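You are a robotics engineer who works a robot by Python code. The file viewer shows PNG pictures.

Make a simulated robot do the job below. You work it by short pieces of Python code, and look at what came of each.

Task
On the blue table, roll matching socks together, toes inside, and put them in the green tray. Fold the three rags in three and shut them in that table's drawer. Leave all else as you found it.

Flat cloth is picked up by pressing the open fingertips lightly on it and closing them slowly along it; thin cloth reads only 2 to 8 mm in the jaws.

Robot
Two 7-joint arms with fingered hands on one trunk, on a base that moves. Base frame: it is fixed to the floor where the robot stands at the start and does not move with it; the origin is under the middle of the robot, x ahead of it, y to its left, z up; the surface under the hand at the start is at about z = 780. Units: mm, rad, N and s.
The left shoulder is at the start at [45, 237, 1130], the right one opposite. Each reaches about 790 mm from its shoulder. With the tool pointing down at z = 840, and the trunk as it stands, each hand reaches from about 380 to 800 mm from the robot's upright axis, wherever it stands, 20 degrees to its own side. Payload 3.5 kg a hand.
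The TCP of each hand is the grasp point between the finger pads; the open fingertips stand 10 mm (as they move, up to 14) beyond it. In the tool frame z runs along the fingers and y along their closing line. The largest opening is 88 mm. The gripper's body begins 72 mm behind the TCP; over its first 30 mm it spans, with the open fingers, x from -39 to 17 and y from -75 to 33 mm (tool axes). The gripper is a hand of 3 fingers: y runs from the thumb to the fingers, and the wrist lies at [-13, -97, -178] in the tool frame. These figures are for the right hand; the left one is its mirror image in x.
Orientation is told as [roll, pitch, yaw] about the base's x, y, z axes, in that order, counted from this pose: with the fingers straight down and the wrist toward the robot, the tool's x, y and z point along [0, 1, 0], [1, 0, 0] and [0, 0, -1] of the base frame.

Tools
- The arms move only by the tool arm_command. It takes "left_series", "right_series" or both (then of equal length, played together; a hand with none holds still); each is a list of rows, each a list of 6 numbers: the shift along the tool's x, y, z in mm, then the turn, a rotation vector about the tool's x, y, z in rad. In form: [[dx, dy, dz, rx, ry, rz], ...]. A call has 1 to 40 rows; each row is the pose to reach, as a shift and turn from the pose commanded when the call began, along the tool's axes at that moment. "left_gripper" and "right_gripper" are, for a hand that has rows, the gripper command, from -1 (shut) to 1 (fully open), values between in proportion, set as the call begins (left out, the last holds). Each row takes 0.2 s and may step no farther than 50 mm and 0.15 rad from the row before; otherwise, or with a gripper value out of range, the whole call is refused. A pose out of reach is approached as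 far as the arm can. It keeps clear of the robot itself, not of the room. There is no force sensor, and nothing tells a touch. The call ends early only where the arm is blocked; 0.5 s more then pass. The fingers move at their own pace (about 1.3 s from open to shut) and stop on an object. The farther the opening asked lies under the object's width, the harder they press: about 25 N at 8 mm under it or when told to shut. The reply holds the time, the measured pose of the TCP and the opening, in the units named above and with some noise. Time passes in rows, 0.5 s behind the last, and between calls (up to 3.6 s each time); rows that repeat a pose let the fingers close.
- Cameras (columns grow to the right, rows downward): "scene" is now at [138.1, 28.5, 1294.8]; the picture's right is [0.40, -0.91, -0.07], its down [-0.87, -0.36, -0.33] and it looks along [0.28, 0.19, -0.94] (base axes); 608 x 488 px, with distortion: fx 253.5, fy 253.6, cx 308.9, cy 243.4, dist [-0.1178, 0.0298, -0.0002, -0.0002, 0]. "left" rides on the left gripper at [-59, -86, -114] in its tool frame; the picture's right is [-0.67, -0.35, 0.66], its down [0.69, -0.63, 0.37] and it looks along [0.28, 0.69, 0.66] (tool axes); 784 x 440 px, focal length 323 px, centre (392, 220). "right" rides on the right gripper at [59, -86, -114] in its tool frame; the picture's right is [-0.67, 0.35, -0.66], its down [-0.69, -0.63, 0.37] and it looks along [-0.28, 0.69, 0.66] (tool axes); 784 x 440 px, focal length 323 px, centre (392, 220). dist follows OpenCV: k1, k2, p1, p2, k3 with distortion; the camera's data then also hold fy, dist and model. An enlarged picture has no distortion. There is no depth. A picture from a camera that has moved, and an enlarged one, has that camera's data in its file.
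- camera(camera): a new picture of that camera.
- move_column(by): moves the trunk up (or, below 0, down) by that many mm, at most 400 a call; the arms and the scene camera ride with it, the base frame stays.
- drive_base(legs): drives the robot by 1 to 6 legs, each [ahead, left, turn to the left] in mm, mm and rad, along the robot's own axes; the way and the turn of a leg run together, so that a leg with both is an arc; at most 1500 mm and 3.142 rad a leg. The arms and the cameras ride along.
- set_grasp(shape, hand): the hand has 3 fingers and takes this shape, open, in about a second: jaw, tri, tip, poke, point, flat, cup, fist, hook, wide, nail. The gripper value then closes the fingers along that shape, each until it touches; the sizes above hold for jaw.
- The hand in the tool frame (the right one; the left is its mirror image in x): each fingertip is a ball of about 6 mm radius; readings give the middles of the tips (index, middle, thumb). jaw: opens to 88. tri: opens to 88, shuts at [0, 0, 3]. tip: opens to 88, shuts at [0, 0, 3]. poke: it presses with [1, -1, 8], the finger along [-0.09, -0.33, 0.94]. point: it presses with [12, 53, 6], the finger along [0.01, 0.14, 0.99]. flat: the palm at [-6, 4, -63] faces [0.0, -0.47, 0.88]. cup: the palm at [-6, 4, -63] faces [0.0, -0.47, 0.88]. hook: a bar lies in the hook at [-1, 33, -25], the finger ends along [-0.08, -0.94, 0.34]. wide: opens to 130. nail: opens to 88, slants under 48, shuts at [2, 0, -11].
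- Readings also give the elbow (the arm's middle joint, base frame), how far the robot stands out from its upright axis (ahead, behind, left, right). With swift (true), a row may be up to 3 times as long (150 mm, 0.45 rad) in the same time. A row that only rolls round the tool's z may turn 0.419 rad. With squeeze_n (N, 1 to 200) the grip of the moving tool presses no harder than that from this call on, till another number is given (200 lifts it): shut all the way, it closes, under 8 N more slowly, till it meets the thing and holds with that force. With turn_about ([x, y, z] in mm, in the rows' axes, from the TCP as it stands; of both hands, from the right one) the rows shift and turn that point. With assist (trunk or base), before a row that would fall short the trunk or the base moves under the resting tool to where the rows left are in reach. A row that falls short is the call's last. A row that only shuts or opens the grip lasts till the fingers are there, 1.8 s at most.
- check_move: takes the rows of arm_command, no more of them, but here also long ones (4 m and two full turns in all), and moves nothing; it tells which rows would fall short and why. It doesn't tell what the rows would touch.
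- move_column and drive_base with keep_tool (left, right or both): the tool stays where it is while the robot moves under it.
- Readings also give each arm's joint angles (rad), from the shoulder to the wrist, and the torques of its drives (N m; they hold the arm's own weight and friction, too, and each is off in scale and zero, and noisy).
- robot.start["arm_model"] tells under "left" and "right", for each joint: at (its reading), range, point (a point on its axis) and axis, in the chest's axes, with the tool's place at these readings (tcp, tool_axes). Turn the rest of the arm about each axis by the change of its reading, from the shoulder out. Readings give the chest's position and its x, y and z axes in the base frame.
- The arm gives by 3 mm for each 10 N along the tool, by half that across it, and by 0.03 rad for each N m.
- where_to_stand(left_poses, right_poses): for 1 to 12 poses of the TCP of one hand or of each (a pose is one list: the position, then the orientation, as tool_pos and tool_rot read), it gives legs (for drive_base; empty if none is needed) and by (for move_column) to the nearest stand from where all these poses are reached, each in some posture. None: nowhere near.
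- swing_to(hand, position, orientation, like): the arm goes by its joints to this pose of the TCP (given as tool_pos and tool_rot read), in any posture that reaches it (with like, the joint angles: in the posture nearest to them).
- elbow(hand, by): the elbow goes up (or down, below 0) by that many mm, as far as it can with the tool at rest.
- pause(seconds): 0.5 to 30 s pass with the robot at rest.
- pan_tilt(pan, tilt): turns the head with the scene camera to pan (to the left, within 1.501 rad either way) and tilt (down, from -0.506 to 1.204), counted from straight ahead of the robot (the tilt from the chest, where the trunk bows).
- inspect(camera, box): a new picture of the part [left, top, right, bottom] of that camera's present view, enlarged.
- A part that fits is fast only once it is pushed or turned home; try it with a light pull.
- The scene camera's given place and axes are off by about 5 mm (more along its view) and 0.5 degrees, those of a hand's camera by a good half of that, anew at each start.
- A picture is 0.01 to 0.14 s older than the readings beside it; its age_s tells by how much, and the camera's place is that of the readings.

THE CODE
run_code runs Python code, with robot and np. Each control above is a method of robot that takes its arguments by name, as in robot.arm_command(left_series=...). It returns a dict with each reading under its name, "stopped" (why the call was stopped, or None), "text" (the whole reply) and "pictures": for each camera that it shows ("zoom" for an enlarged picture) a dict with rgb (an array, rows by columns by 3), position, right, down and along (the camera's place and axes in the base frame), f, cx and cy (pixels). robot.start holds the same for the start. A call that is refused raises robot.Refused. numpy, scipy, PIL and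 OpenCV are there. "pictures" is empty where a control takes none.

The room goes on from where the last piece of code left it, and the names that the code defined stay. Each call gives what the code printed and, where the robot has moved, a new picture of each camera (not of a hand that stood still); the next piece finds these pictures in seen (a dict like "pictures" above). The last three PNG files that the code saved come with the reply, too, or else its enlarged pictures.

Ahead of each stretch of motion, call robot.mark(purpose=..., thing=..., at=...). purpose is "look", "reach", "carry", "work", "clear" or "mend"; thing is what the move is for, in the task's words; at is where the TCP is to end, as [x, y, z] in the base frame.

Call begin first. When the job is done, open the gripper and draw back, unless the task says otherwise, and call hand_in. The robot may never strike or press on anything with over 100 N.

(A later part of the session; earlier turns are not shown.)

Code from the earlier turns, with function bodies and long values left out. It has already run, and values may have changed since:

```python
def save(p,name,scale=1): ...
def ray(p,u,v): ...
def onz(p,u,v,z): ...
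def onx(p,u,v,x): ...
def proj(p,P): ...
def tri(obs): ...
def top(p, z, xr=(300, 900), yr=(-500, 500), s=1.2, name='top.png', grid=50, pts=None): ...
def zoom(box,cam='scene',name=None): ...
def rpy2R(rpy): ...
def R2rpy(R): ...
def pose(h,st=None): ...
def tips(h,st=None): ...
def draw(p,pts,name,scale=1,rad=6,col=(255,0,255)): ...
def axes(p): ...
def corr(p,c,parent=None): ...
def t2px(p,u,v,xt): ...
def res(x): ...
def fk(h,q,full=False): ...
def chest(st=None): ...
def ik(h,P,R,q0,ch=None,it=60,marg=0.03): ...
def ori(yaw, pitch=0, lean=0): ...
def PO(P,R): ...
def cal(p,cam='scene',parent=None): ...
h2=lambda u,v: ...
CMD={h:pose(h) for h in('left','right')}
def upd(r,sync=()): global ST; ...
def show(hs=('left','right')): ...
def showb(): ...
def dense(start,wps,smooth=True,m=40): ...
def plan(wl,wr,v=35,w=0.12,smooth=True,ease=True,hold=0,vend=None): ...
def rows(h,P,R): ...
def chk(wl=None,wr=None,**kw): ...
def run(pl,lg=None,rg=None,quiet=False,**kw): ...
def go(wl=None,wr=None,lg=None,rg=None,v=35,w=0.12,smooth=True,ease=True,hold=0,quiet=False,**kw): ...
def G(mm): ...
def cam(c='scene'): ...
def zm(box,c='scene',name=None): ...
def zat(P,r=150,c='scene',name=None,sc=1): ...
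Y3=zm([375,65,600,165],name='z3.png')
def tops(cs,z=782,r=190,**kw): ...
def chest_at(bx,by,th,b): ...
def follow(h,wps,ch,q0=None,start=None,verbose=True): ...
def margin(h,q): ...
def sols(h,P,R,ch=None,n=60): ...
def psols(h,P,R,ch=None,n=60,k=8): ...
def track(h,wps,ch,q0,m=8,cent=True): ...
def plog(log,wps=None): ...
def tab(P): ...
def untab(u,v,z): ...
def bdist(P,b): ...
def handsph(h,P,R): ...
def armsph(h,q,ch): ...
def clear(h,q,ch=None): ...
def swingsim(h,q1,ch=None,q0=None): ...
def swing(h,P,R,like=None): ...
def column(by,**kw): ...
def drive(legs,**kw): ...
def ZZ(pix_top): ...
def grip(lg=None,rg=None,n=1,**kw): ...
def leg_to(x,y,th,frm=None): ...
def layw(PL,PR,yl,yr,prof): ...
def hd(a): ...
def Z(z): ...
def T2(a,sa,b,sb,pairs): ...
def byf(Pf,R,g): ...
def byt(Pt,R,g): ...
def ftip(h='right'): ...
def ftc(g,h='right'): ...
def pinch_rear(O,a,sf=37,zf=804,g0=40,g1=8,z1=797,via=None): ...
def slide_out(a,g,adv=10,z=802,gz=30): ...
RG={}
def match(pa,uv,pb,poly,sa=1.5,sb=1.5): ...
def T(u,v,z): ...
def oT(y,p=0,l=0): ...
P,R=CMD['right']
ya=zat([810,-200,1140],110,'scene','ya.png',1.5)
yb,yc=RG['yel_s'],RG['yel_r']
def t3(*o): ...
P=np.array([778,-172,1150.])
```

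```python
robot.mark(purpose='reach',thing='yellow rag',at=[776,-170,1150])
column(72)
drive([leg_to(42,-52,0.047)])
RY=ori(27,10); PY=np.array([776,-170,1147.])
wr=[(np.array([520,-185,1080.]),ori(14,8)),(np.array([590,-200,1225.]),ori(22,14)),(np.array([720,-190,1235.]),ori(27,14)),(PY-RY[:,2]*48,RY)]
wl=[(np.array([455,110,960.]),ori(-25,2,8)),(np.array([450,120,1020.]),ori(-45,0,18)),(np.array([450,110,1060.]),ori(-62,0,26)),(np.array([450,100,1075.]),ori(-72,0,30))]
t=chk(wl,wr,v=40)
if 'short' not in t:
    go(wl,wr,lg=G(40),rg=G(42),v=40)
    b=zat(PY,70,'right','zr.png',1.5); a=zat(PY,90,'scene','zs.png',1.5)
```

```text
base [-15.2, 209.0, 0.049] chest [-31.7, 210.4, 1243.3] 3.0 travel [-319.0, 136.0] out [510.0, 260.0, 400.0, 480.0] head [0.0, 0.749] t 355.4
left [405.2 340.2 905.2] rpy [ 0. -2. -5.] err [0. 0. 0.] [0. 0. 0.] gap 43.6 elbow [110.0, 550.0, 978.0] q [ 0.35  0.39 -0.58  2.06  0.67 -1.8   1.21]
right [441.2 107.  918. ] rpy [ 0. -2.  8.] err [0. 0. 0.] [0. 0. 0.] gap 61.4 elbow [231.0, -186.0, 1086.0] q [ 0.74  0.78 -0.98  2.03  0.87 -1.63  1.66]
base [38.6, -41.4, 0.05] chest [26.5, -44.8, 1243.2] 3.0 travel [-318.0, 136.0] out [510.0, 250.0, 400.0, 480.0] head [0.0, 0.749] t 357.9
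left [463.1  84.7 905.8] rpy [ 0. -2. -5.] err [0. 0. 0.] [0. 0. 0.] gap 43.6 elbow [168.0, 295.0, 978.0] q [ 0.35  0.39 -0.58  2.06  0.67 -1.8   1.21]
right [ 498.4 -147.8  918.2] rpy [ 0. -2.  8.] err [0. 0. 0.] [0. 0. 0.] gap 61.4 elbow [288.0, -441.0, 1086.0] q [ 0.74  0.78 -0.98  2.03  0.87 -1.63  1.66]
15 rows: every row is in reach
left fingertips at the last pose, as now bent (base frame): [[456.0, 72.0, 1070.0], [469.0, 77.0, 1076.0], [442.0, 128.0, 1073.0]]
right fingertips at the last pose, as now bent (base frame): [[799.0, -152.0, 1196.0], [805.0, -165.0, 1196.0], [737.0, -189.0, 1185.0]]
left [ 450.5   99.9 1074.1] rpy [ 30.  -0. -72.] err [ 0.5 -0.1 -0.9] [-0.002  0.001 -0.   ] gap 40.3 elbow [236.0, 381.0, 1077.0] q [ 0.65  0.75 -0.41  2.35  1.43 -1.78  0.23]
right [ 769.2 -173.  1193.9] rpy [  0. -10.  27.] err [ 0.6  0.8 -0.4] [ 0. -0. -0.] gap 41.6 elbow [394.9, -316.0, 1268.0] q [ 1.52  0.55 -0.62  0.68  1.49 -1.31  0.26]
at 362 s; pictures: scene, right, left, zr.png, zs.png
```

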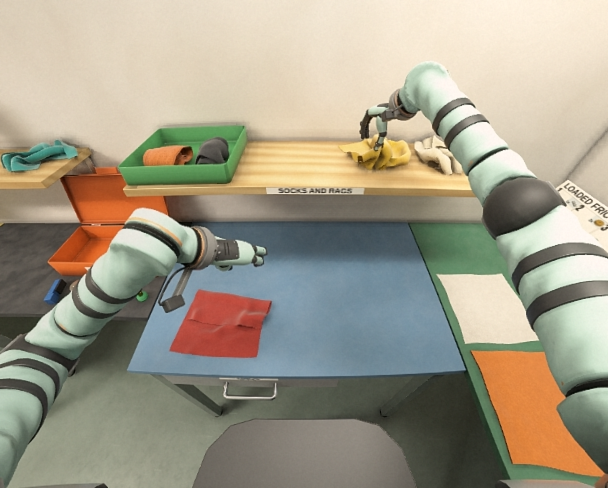

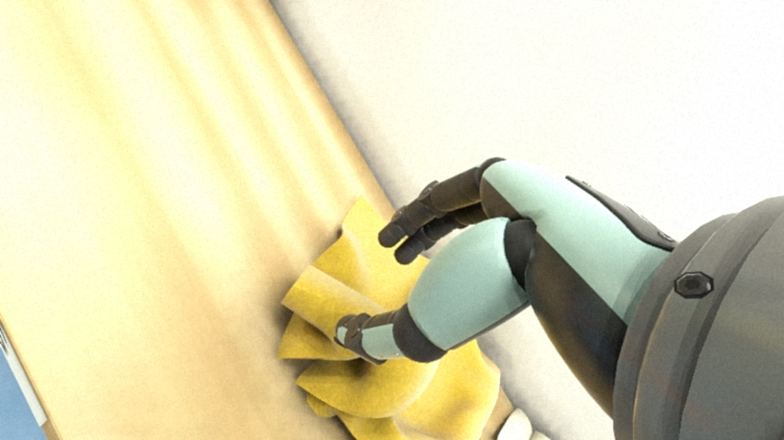

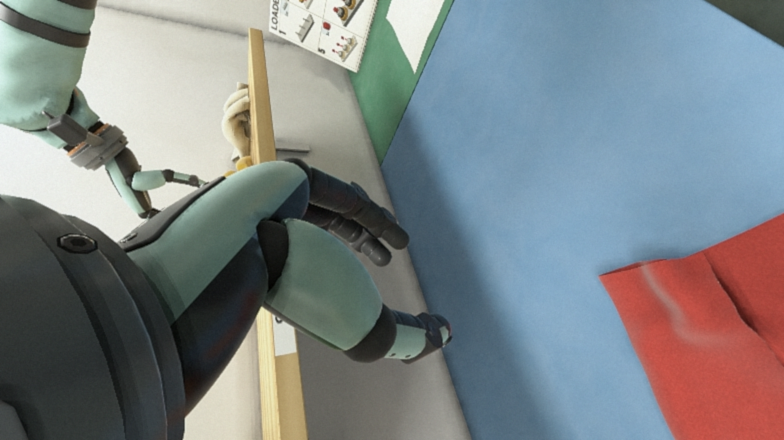

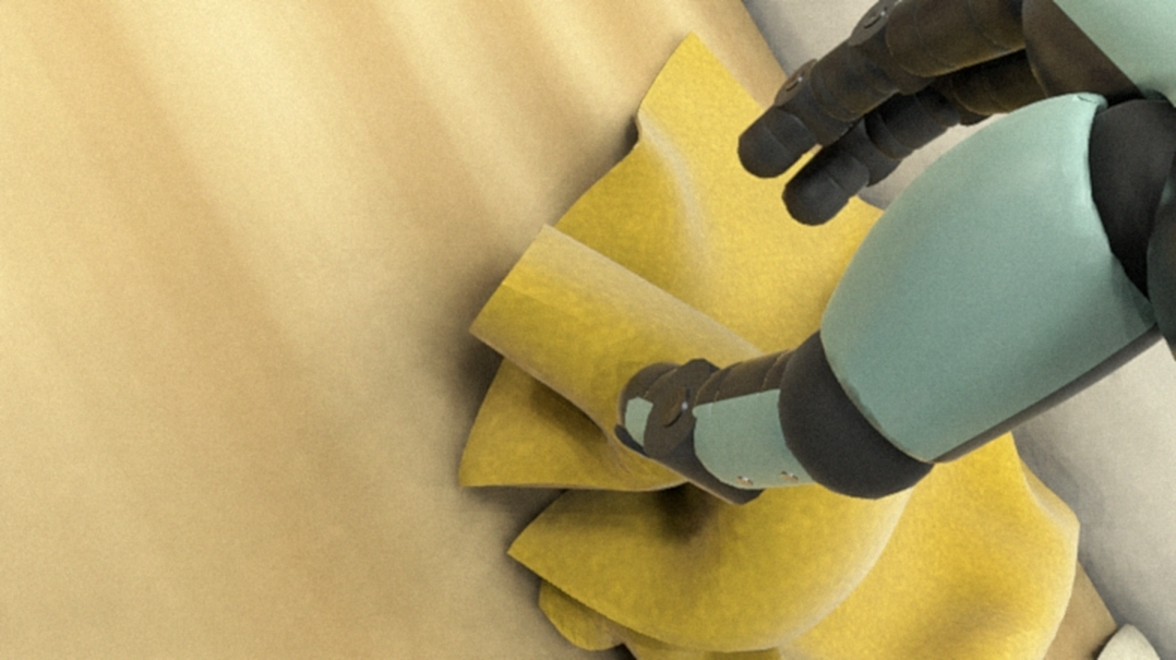

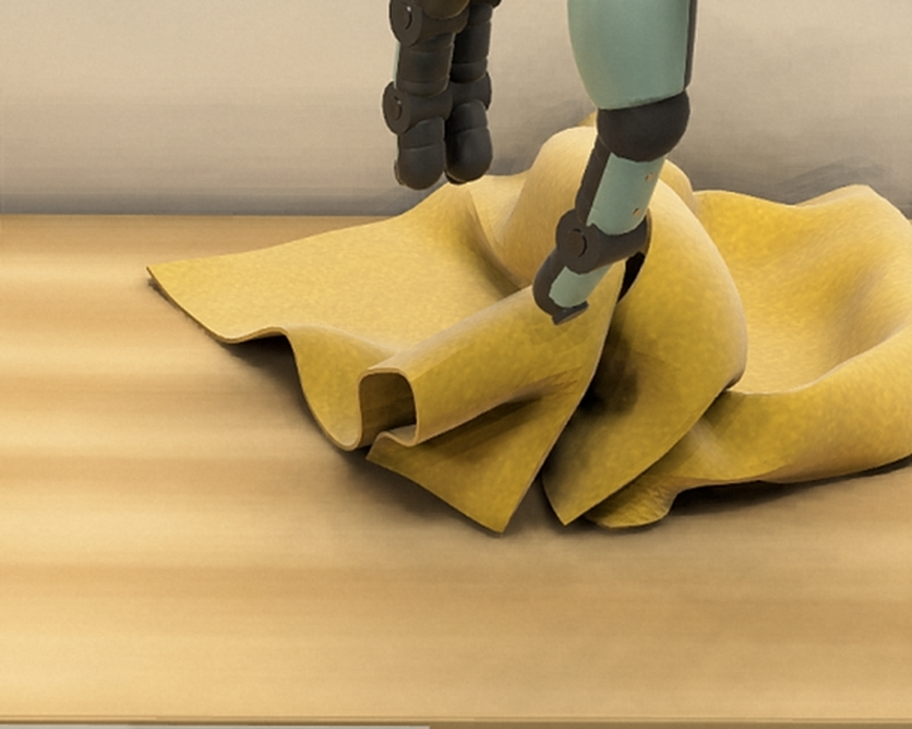

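```python
robot.mark(purpose='reach',thing='yellow rag',at=PY.tolist())
go(wr=[(PY,RY)],v=20,quiet=True); grip(rg=-1,squeeze_n=20)
robot.mark(purpose='carry',thing='yellow rag',at=[545,-130,1270])
wr=[(PY+[-12,0,50],RY),(np.array([715,-150,1285.]),ori(27,12)),(np.array([620,-135,1335.]),ori(22,10)),(np.array([550,-130,1320.]),ori(15,6))]
t=chk(None,wr,v=28)
if 'short' not in t:
    go(wr=wr,v=28,hold=2)
    s1=zat([550,-130,1140],220,'scene','zs.png',1.5); l1=cam('left'); r1=cam('right')
```

```text
right [ 776.5 -169.7 1146.1] rpy [  0. -10.  27.] err [ 0.5  0.3 -0.9] [ 0. -0. -0.] gap 10.9 elbow [395.0, -312.0, 1244.0] q [ 1.45  0.52 -0.63  0.66  1.44 -1.21  0.2 ]
dt 1.3
14 rows: every row is in reach
right fingertips at the last pose, as now bent (base frame): [[558.0, -122.0, 1317.0], [560.0, -136.0, 1318.0], [536.0, -133.0, 1316.0]]
right [ 550.4 -128.8 1319.6] rpy [ 0. -6. 15.] err [ 0.4  1.2 -0.4] [0.001 0.005 0.   ] gap 0.0 elbow [356.0, -404.0, 1343.0] q [ 1.68  0.94 -0.79  1.73  1.94 -2.01  1.55]
at 369 s; pictures: scene, right, zs.png
```

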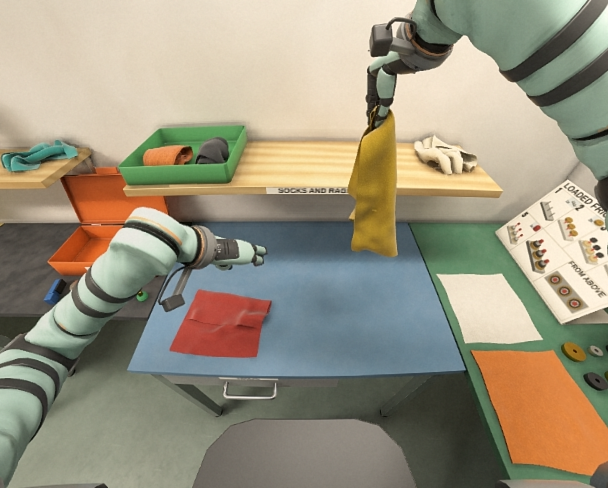

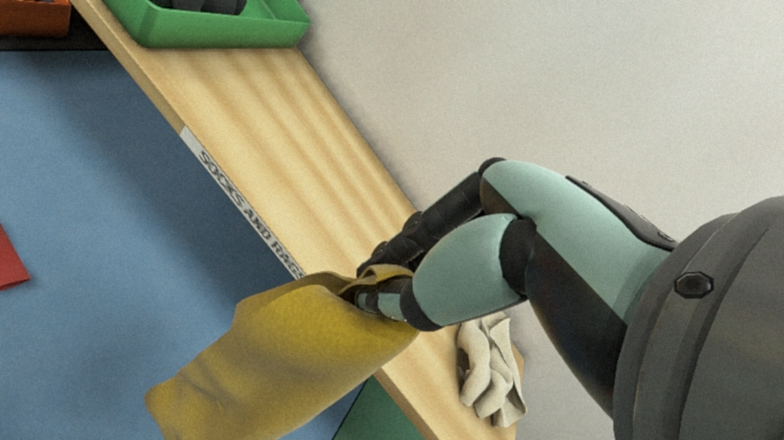

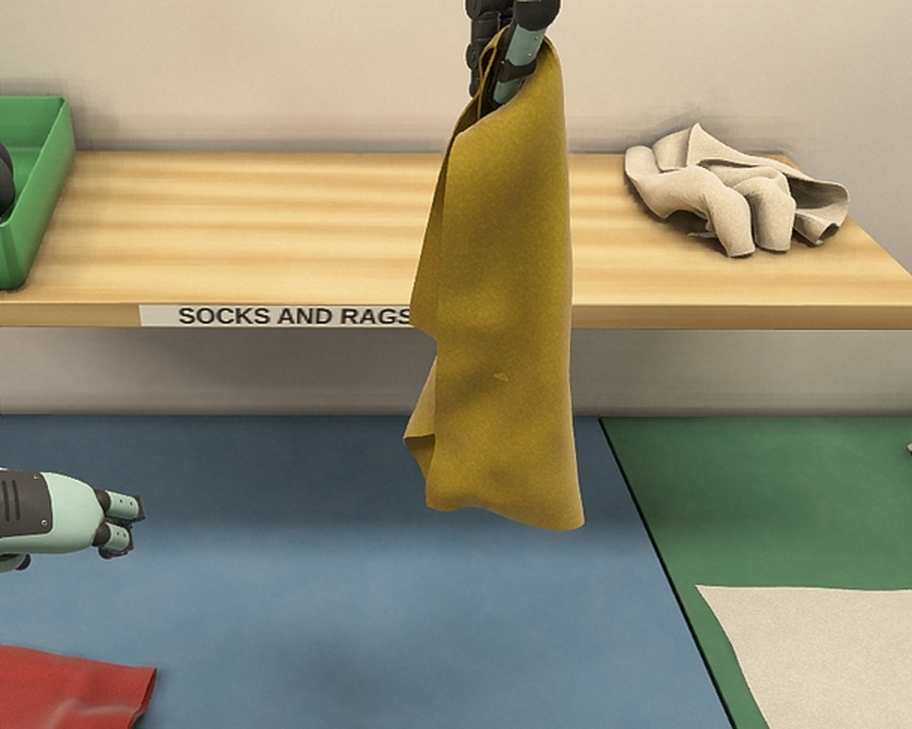

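```python
save(l1,'l.png',1.5)
l2=zm([130,0,470,220],'left'); save(l2,'zl.png',1.5)
s2=zat([550,-120,1100],130,'scene','zs.png',1.5)
```

```text
at 374 s; pictures: l.png, zl.png, zs.png
```

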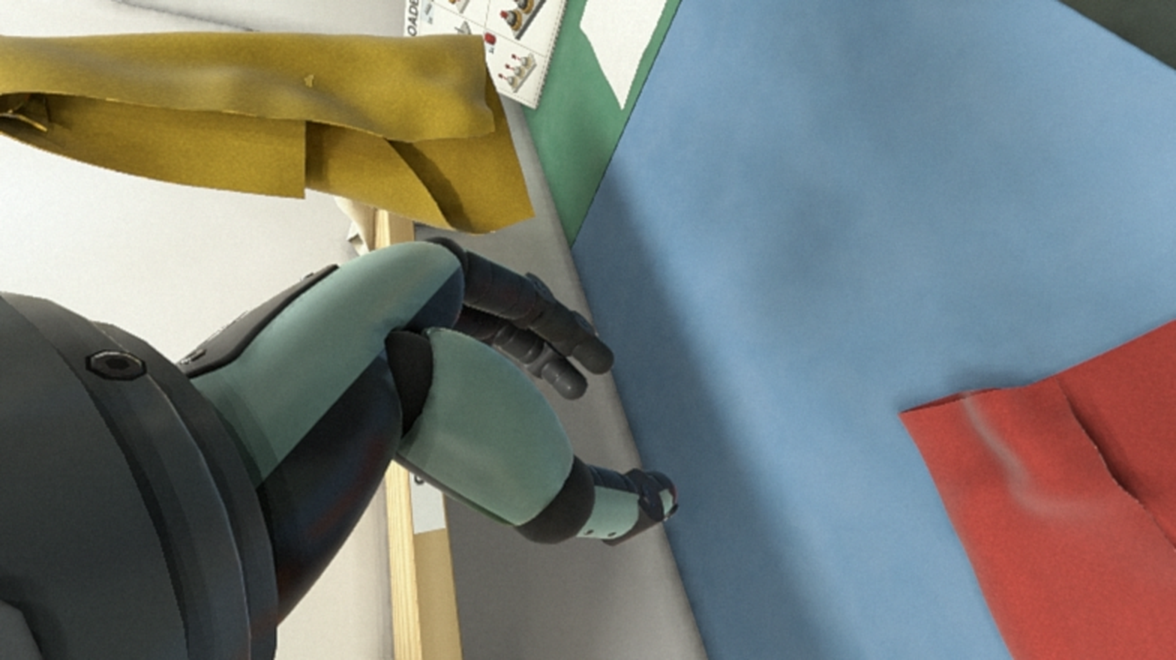

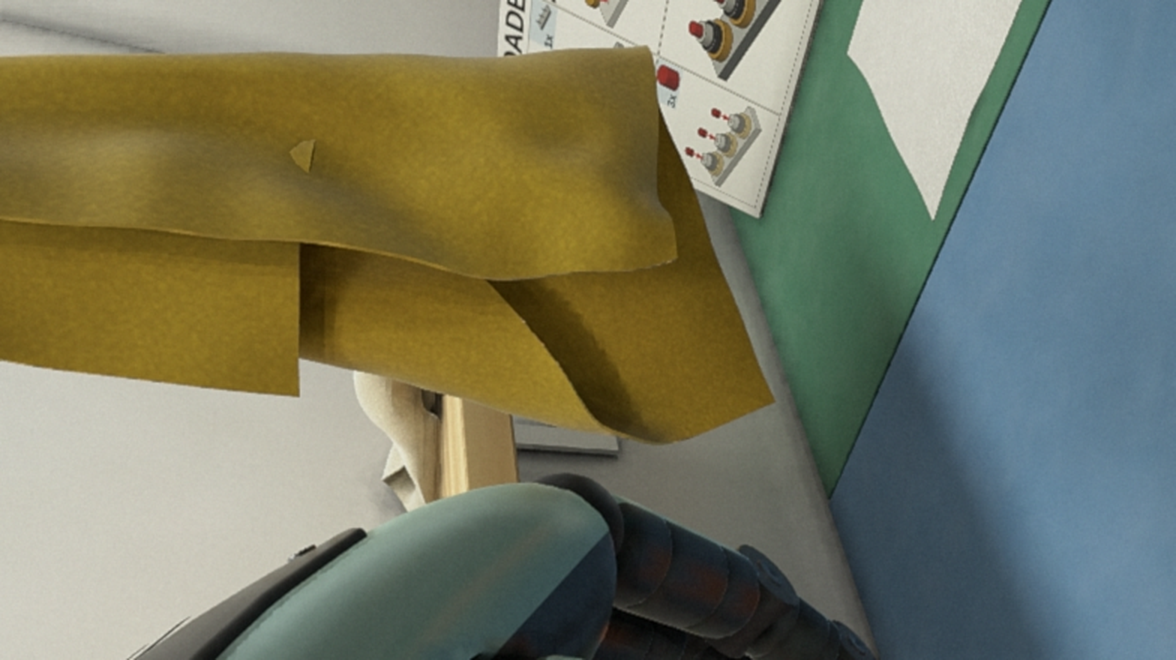

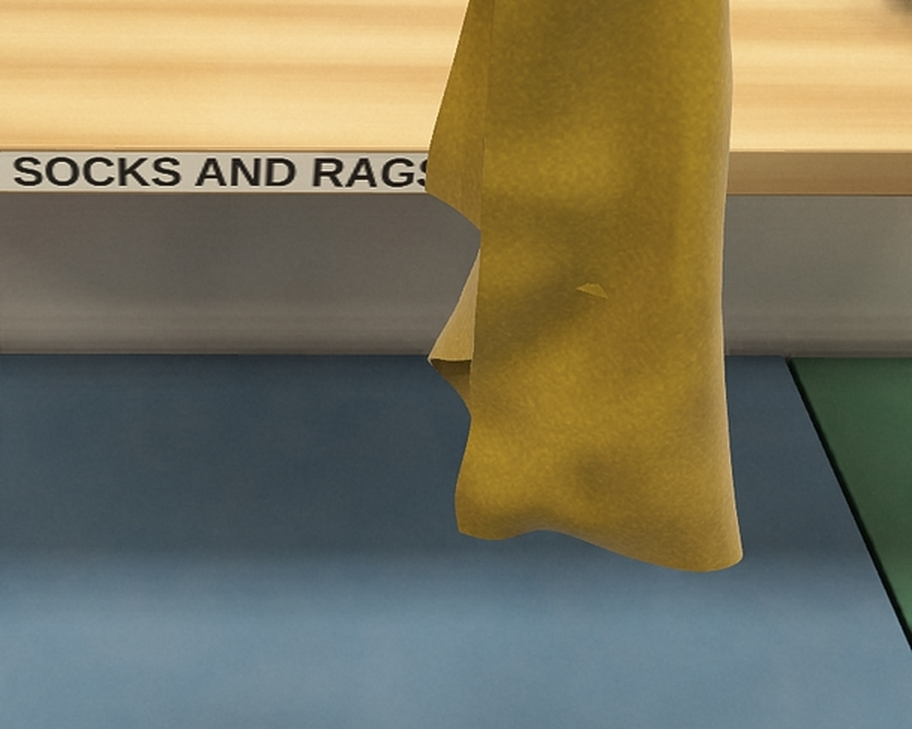

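```python
print('A',t3((s2,458,533),(l2,677,260)))
print('C',t3((s2,427,190),(l2,298,395)))
print('poke',t3((s2,592,291),(l2,305,155)))
edge=[(458,533),(456,490),(470,420),(477,300),(486,100)]; hem=[(458,533),(495,540),(545,530),(620,555),(700,572),(742,558)]
for uv in [(620,271),(560,275),(490,280),(400,258),(300,242)]: print('edge',match(l2,uv,s2,edge))
for uv in [(672,222),(657,195),(659,120),(648,48)]: print('hem',match(l2,uv,s2,hem))
print('fold',t3((s2,429,360),(l2,612,432)))
for x in (560,580,600): 
    o,d=ray(l2,773/1.5,402/1.5); print('D',(o+d*(x-o[0])/d[0]).round())
```

```text
A (array([ 508.9, -124.9, 1062.3]), [2.7, 2.7])
C (array([ 561.6, -104.4, 1171.7]), [1.6, 1.6])
poke (array([ 514.7, -153.6, 1167.5]), [1.3, 1.3])
edge (array([ 518.6, -124.8, 1080.7]), 0.1, array([460., 471.]))
edge (array([ 524. , -126. , 1098.4]), 0.0, array([469., 425.]))
edge (array([ 528.9, -125.1, 1119. ]), 0.3, array([473., 370.]))
edge (array([ 523. , -121.8, 1144.1]), 0.1, array([476., 325.]))
edge (array([ 519.4, -118.6, 1168.8]), 0.4, array([478., 272.]))
hem (array([ 500.2, -127.5, 1067.1]), 0.0, array([467., 535.]))
hem (array([ 494.4, -131.2, 1072.3]), 0.0, array([481., 537.]))
hem (array([ 497. , -179. , 1064.1]), 0.0, array([612., 552.]))
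hem (array([ 488.3, -206.9, 1065.3]), 0.0, array([697., 571.]))
fold (array([ 584.5, -119.5, 1074.8]), [1.1, 1.1])
D [ 560. -118. 1018.]
D [ 580. -140. 1008.]
D [ 600. -162.  997.]
at 374 s; pictures: none, as the robot has not moved
```

```python
hem=[(427,190),(455,208),(481,232)]
for uv in [(298,340),(298,290),(299,250)]: print('hem',match(l2,uv,s2,hem))
edge=[(427,190),(432,140),(450,70),(468,0)]
for uv in [(200,385),(100,374),(5,362)]: print('edge',match(l2,uv,s2,edge))
wl=[(np.array([505,-10,1150.]),ori(-8,0,-52))]; wr=[(np.array([530,-140,1255.]),ori(52,4))]
t=chk(wl,wr,v=25,w=.12)
if 'short' not in t:
    robot.mark(purpose='reach',thing='corner of the yellow rag',at=wl[0][0].tolist())
    go(wl,wr,lg=G(36),v=25,w=.12,hold=1)
    Cg=np.array([523,-113,1107.])
    s1=zat(Cg,90,'scene','zs.png',1.5); l1=zat(Cg,100,'left','zl.png',1.5); r1=zat(Cg,90,'right','zr.png',1.5)
```

```text
hem (array([ 549.6, -112.9, 1171.9]), 0.1, array([453., 207.]))
hem (array([ 537.8, -120.8, 1171.1]), 0.0, array([480., 231.]))
hem (array([ 528.7, -121.8, 1172.7]), 4.2, array([481., 232.]))
edge (array([ 564.1, -106.1, 1197.8]), 0.0, array([439., 113.]))
edge (array([ 565.6, -108.8, 1221.9]), 0.1, array([457.,  43.]))
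edge (array([ 561.2, -108.1, 1240.6]), 2.2, array([468.,   0.]))
16 rows: every row is in reach
left fingertips at the last pose, as now bent (base frame): [[530.0, -19.0, 1152.0], [532.0, -10.0, 1140.0], [478.0, -8.0, 1149.0]]
right fingertips at the last pose, as now bent (base frame): [[526.0, -136.0, 1252.0], [538.0, -146.0, 1251.0], [526.0, -147.0, 1251.0]]
left [ 505.6  -10.  1149.8] rpy [-52.   0.  -8.] err [ 0.6  0.  -0.2] [ 0.002  0.005 -0.005] gap 36.0 elbow [280.0, 306.0, 1062.0] q [ 0.77  0.47 -0.3   2.01  1.46 -1.55  1.56]
right [ 530.6 -139.7 1255.1] rpy [ 0. -4. 52.] err [0.6 0.3 0.1] [-0.003  0.005  0.002] gap 0.0 elbow [355.0, -432.0, 1256.0] q [ 1.33  0.92 -0.52  1.77  2.06 -1.83  0.78]
at 379 s; pictures: scene, right, left, zs.png, zl.png, zr.png
```

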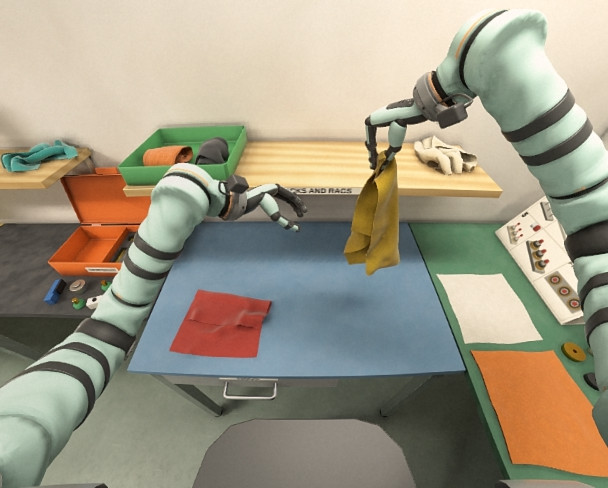

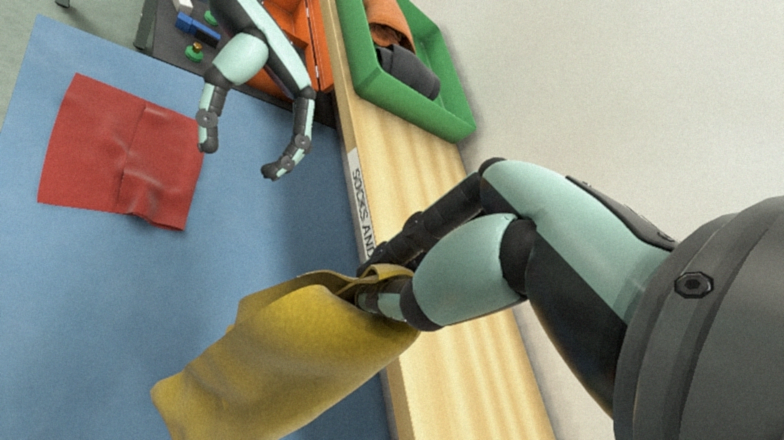

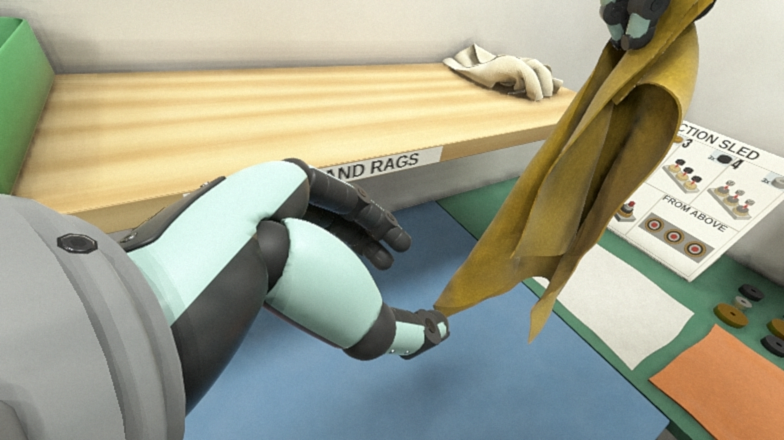

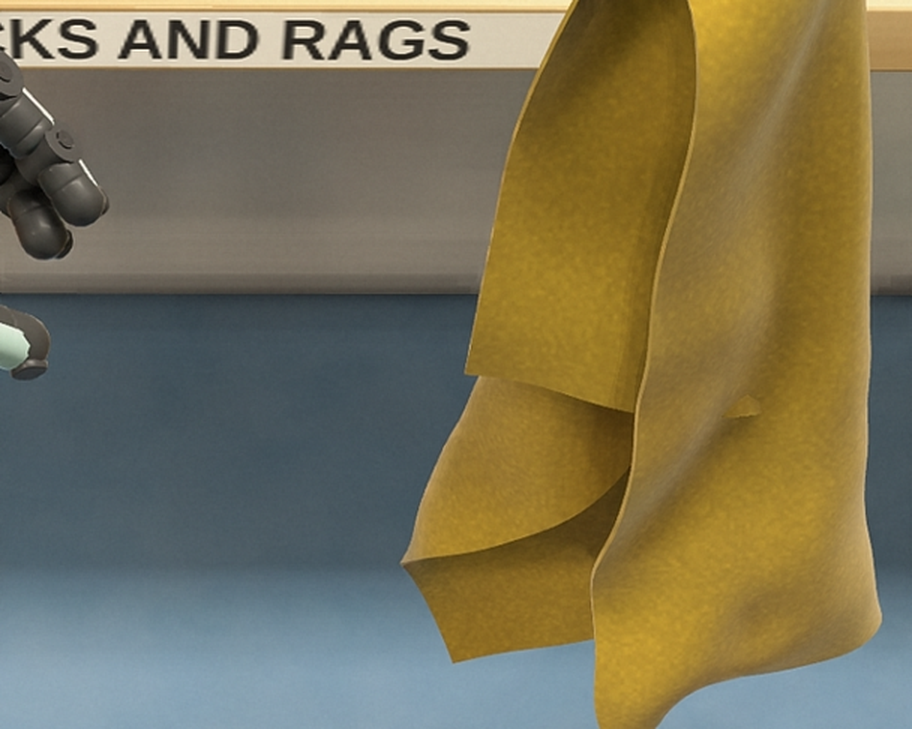

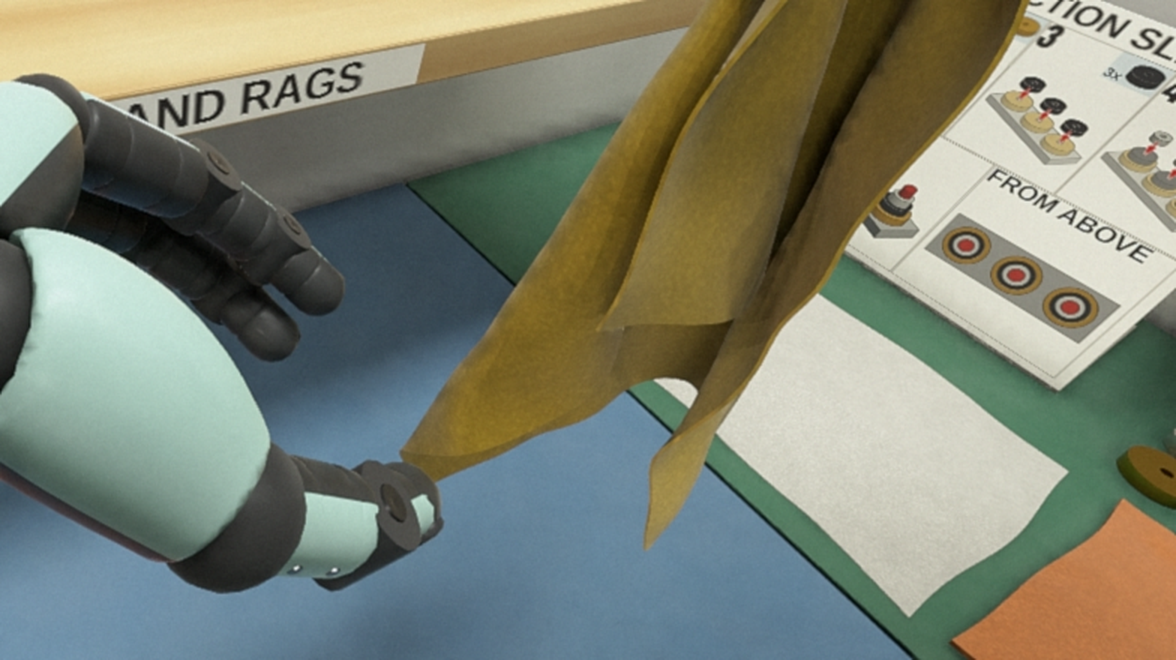

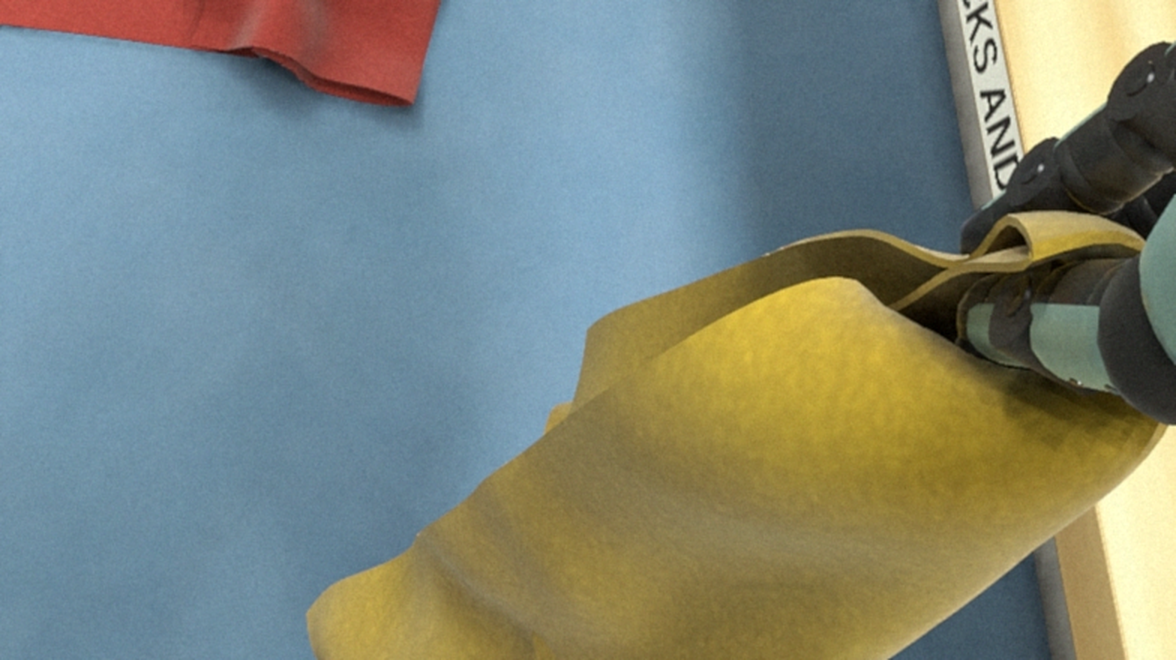

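```python
print('C',t3((s1,466,373),(l1,600,328),(r1,590,328)))
hem=[(466,373),(540,385),(600,405),(633,412)]
for uv in [(650,323),(700,323),(735,320)]: print('hem',match(l1,uv,s1,hem))
edge=[(466,373),(487,250),(515,130),(573,0)]
for uv in [(628,275),(655,205),(695,110)]: print('edge',match(l1,uv,s1,edge))
print('fold',t3((s1,402,563),(l1,402,455)))
fold=[(402,563),(430,480),(477,380)]
for uv in [(450,378),(500,310),(560,222)]: print('fold',match(l1,uv,s1,fold))
```

```text
C (array([ 521. , -114.2, 1109.3]), [2.1, 0.2, 2.0])
hem (array([ 518.4, -133.4, 1106.7]), 0.0, array([537., 385.]))
hem (array([ 513.2, -150.7, 1104.8]), 0.0, array([609., 407.]))
hem (array([ 506.6, -154.6, 1110.3]), 0.5, array([632., 412.]))
edge (array([ 522.1, -116.2, 1128.5]), 0.1, array([478., 305.]))
edge (array([ 524.7, -117. , 1150. ]), 0.2, array([492., 229.]))
edge (array([ 527.8, -118.9, 1176.1]), 0.1, array([515., 130.]))
fold (array([ 574.8, -116.4,  977.4]), [0.2, 0.2])
fold (array([ 570. , -122.3, 1029.9]), 0.1, array([441., 456.]))
fold (array([ 563.7, -127.8, 1068.4]), 1.9, array([477., 380.]))
fold (array([ 544.5, -124.2, 1105.7]), 16.6, array([477., 380.]))
at 379 s; pictures: none, as the robot has not moved
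```

```python
RL=ori(-7,0,-55); PT=np.array([517,-129,1127.]); zt=RL[:,2]
wl=[(PT-55*zt,RL),(PT,RL)]
robot.mark(purpose='reach',thing='corner of the yellow rag',at=PT.tolist())
go(wl,None,lg=G(31),v=24)
l3=zat(PT,70,'left','zl.png',1.5); s3=zat(PT,70,'scene','zs.png',1.5); print(tips('left').round())
```

```text
left [ 517.1 -128.8 1127.3] rpy [-55.   0.  -7.] err [0.1 0.2 0.3] [ 0.003  0.005 -0.004] gap 31.4 elbow [300.0, 227.0, 1057.0] q [ 0.86  0.23 -0.52  1.83  1.11 -1.38  1.64]
[[ 538. -138. 1128.]
 [ 539. -128. 1117.]
 [ 496. -128. 1126.]]
at 382 s; pictures: scene, left, zl.png, zs.png
```

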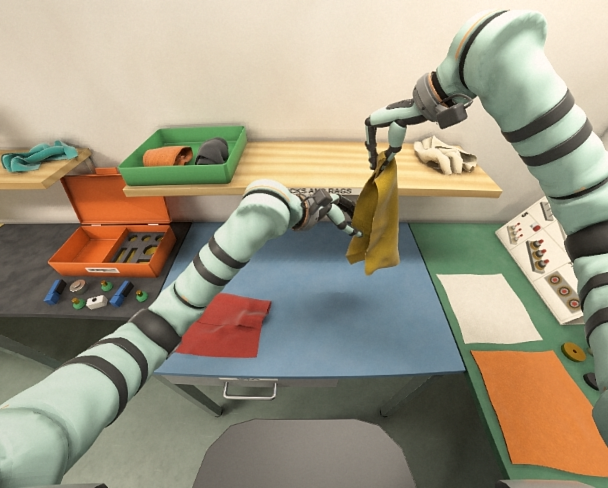

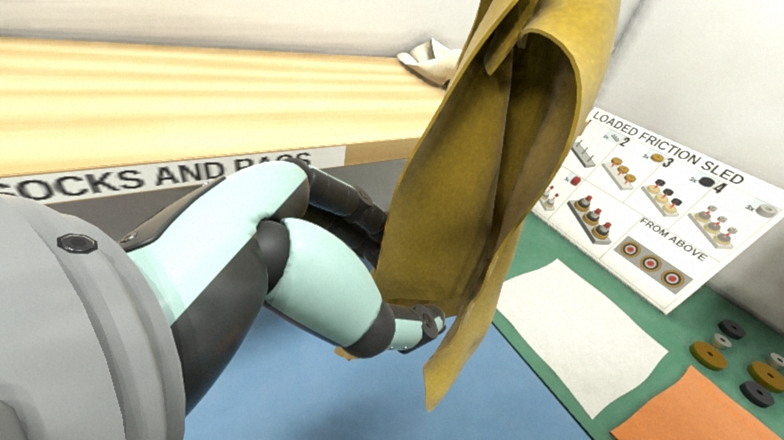

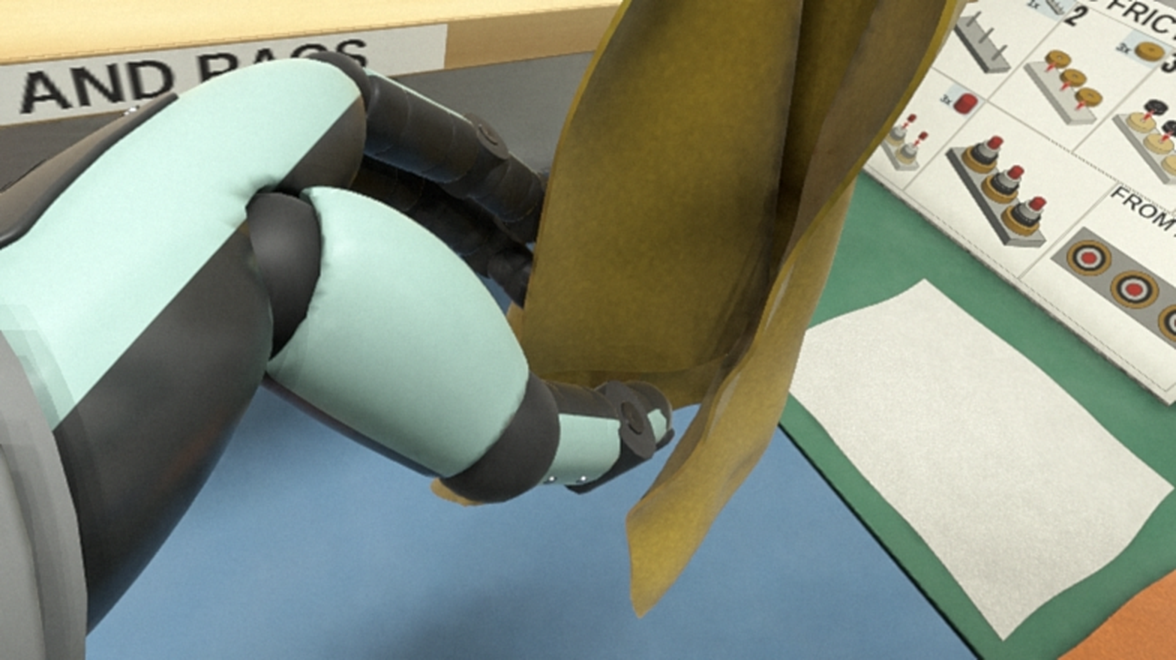

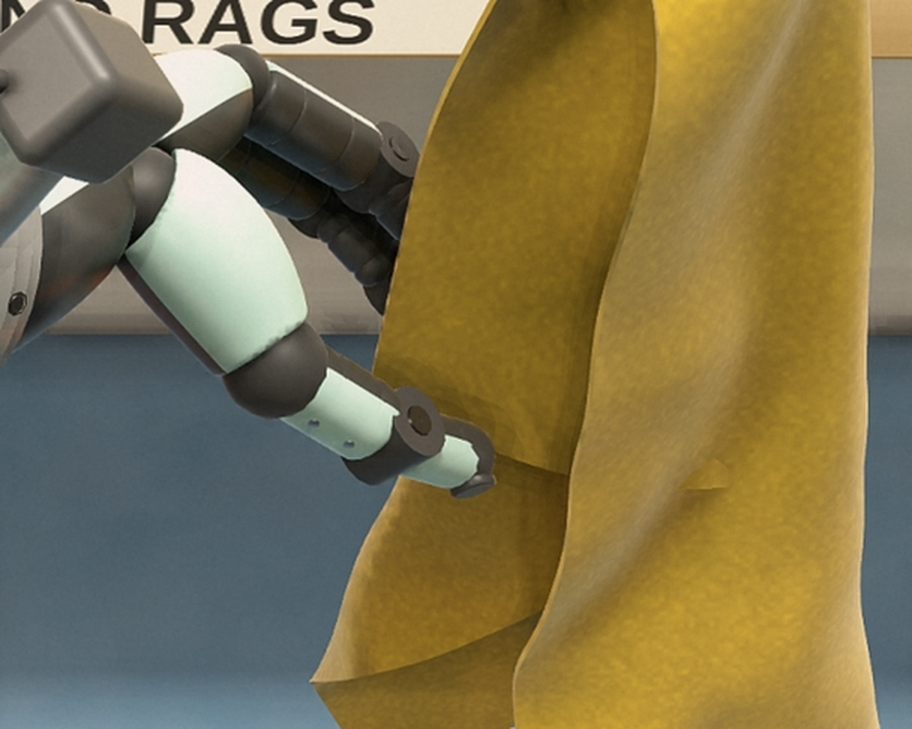

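```python
robot.mark(purpose='work',thing='corner of the yellow rag',at=PT.tolist())
grip(lg=-1,squeeze_n=20)
wl=[(np.array([515,-70,1150.]),ori(-8,0,-40)),(np.array([515,-22,1200.]),ori(-10,0,-15)),(np.array([515,-15,1250.]),ori(-12,0,10))]
wr=[(np.array([528,-150,1240.]),ori(42,4)),(np.array([524,-145,1215.]),ori(32,6,8)),(np.array([520,-125,1185.]),ori(22,8,22))]
t=chk(wl,wr,v=25,w=.12)
if 'short' not in t:
    robot.mark(purpose='work',thing='yellow rag (spread it)',at=wl[-1][0].tolist())
    go(wl,wr,v=25,w=.12,hold=1)
    s1=zat([520,-70,1100],200,'scene','zs.png',1.5)
```

```text
left [ 517.1 -128.8 1127.3] rpy [-55.   0.  -7.] err [0.1 0.2 0.3] [ 0.003  0.005 -0.004] gap 0.0 elbow [300.0, 227.0, 1057.0] q [ 0.86  0.23 -0.52  1.83  1.11 -1.38  1.64]
dt 2.6
11 rows: every row is in reach
left fingertips at the last pose, as now bent (base frame): [[517.0, -21.0, 1245.0], [516.0, -4.0, 1248.0], [508.0, -13.0, 1246.0]]
right fingertips at the last pose, as now bent (base frame): [[518.0, -119.0, 1184.0], [523.0, -132.0, 1177.0], [512.0, -127.0, 1181.0]]
left [ 515.5  -16.1 1248.4] rpy [ 10.   0. -12.] err [ 0.5 -1.1 -1.6] [ 0.001  0.005 -0.001] gap 0.0 elbow [367.0, 246.0, 1314.0] q [ 1.68  0.56 -0.88  1.7   1.94 -2.34  1.86]
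right [ 519.1 -122.4 1188.3] rpy [23. -8. 19.] err [-0.9  2.6  3.3] [ 0.006 -0.002  0.001] gap 0.0 elbow [325.0, -463.0, 1195.0] q [ 1.05  0.96 -0.51  2.06  1.64 -1.56  1.44]
at 387 s; pictures: scene, right, left, zs.png
```

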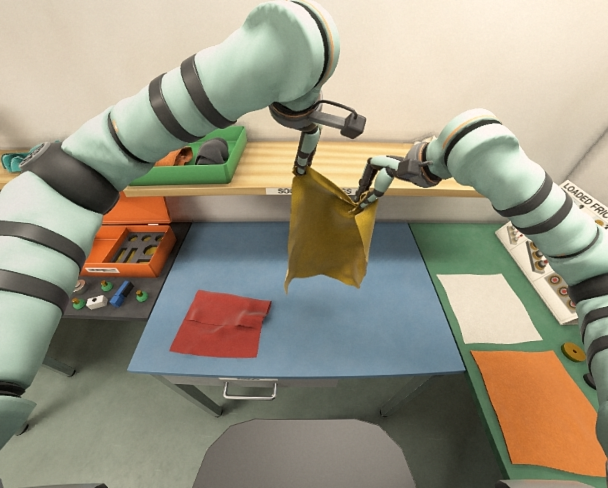

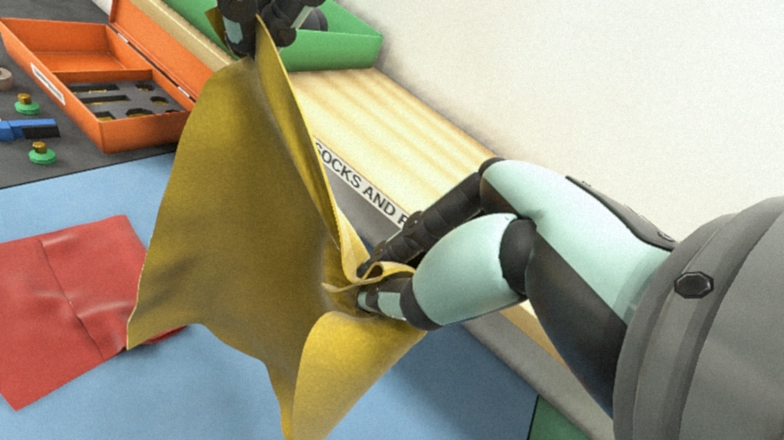

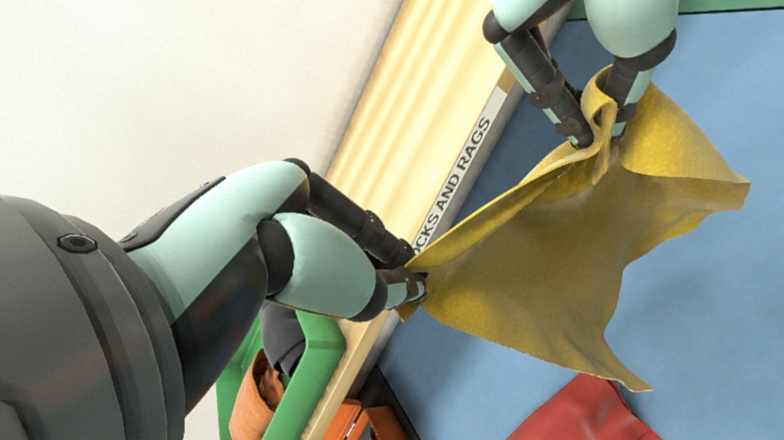

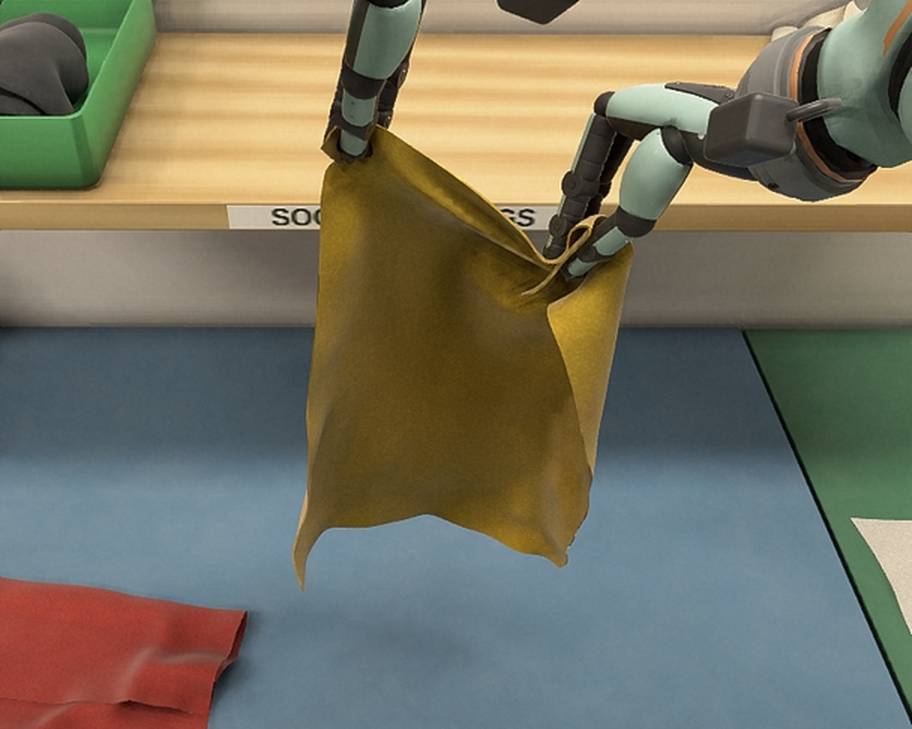

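```python
P,R=CMD['right']
robot.mark(purpose='reach',thing='second corner of the yellow rag',at=[510,-175,1090])
go(wr=[(P+[0,8,2],R)],rg=G(40),v=10,ease=False,hold=2,quiet=True)
wr=[(P-R[:,2]*45+[0,-10,0],R),(np.array([515,-200,1175.]),ori(16,4,36)),(np.array([510,-180,1095.]),ori(10,0,50))]
go(wr=wr,v=25,hold=2)
s1=zat([515,-30,1080],200,'scene','zs.png',1.5)
```

```text
right [ 509.7 -180.  1094.9] rpy [50.  0. 10.] err [-0.3  0.  -0.1] [-0.002 -0.    -0.002] gap 40.6 elbow [227.0, -497.0, 1086.0] q [ 0.48  0.91 -0.22  2.03  1.67 -1.2   1.2 ]
at 392 s; pictures: scene, right, zs.png
```

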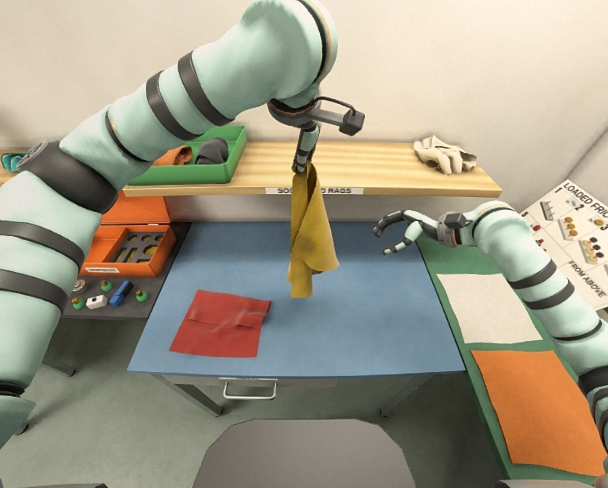

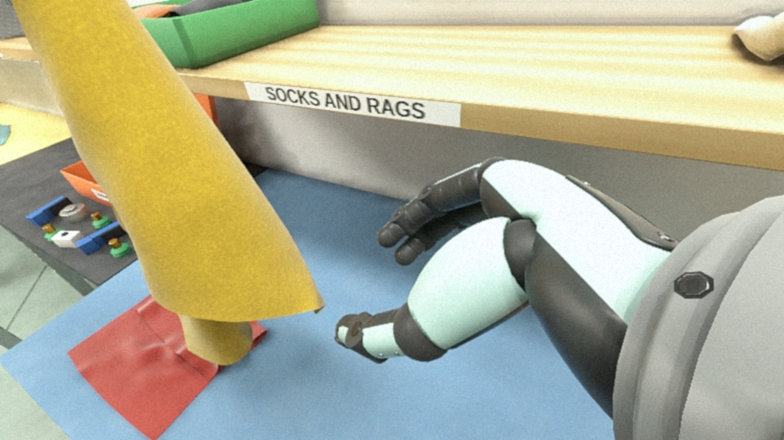

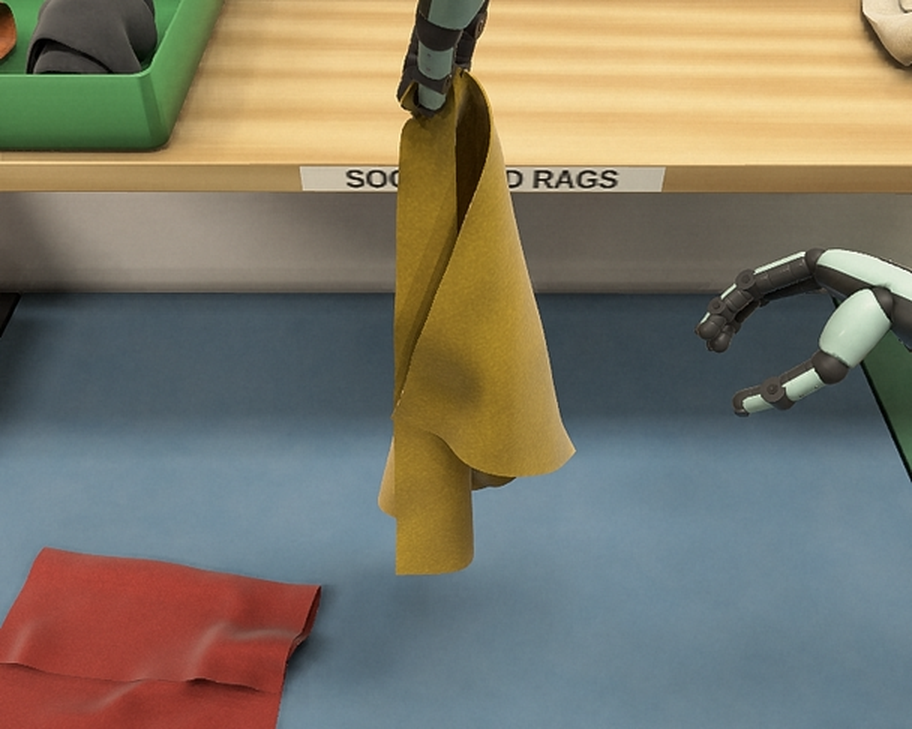

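```python
s2=zat([500,-20,1040],90,'scene','zs.png',1.5)
l2=zat([500,-20,1040],130,'left','zl.png',1.5)
r2=zm([60,170,360,400],'right'); save(r2,'zr.png',1.5)
```

```text
at 396 s; pictures: zs.png, zl.png, zr.png
```

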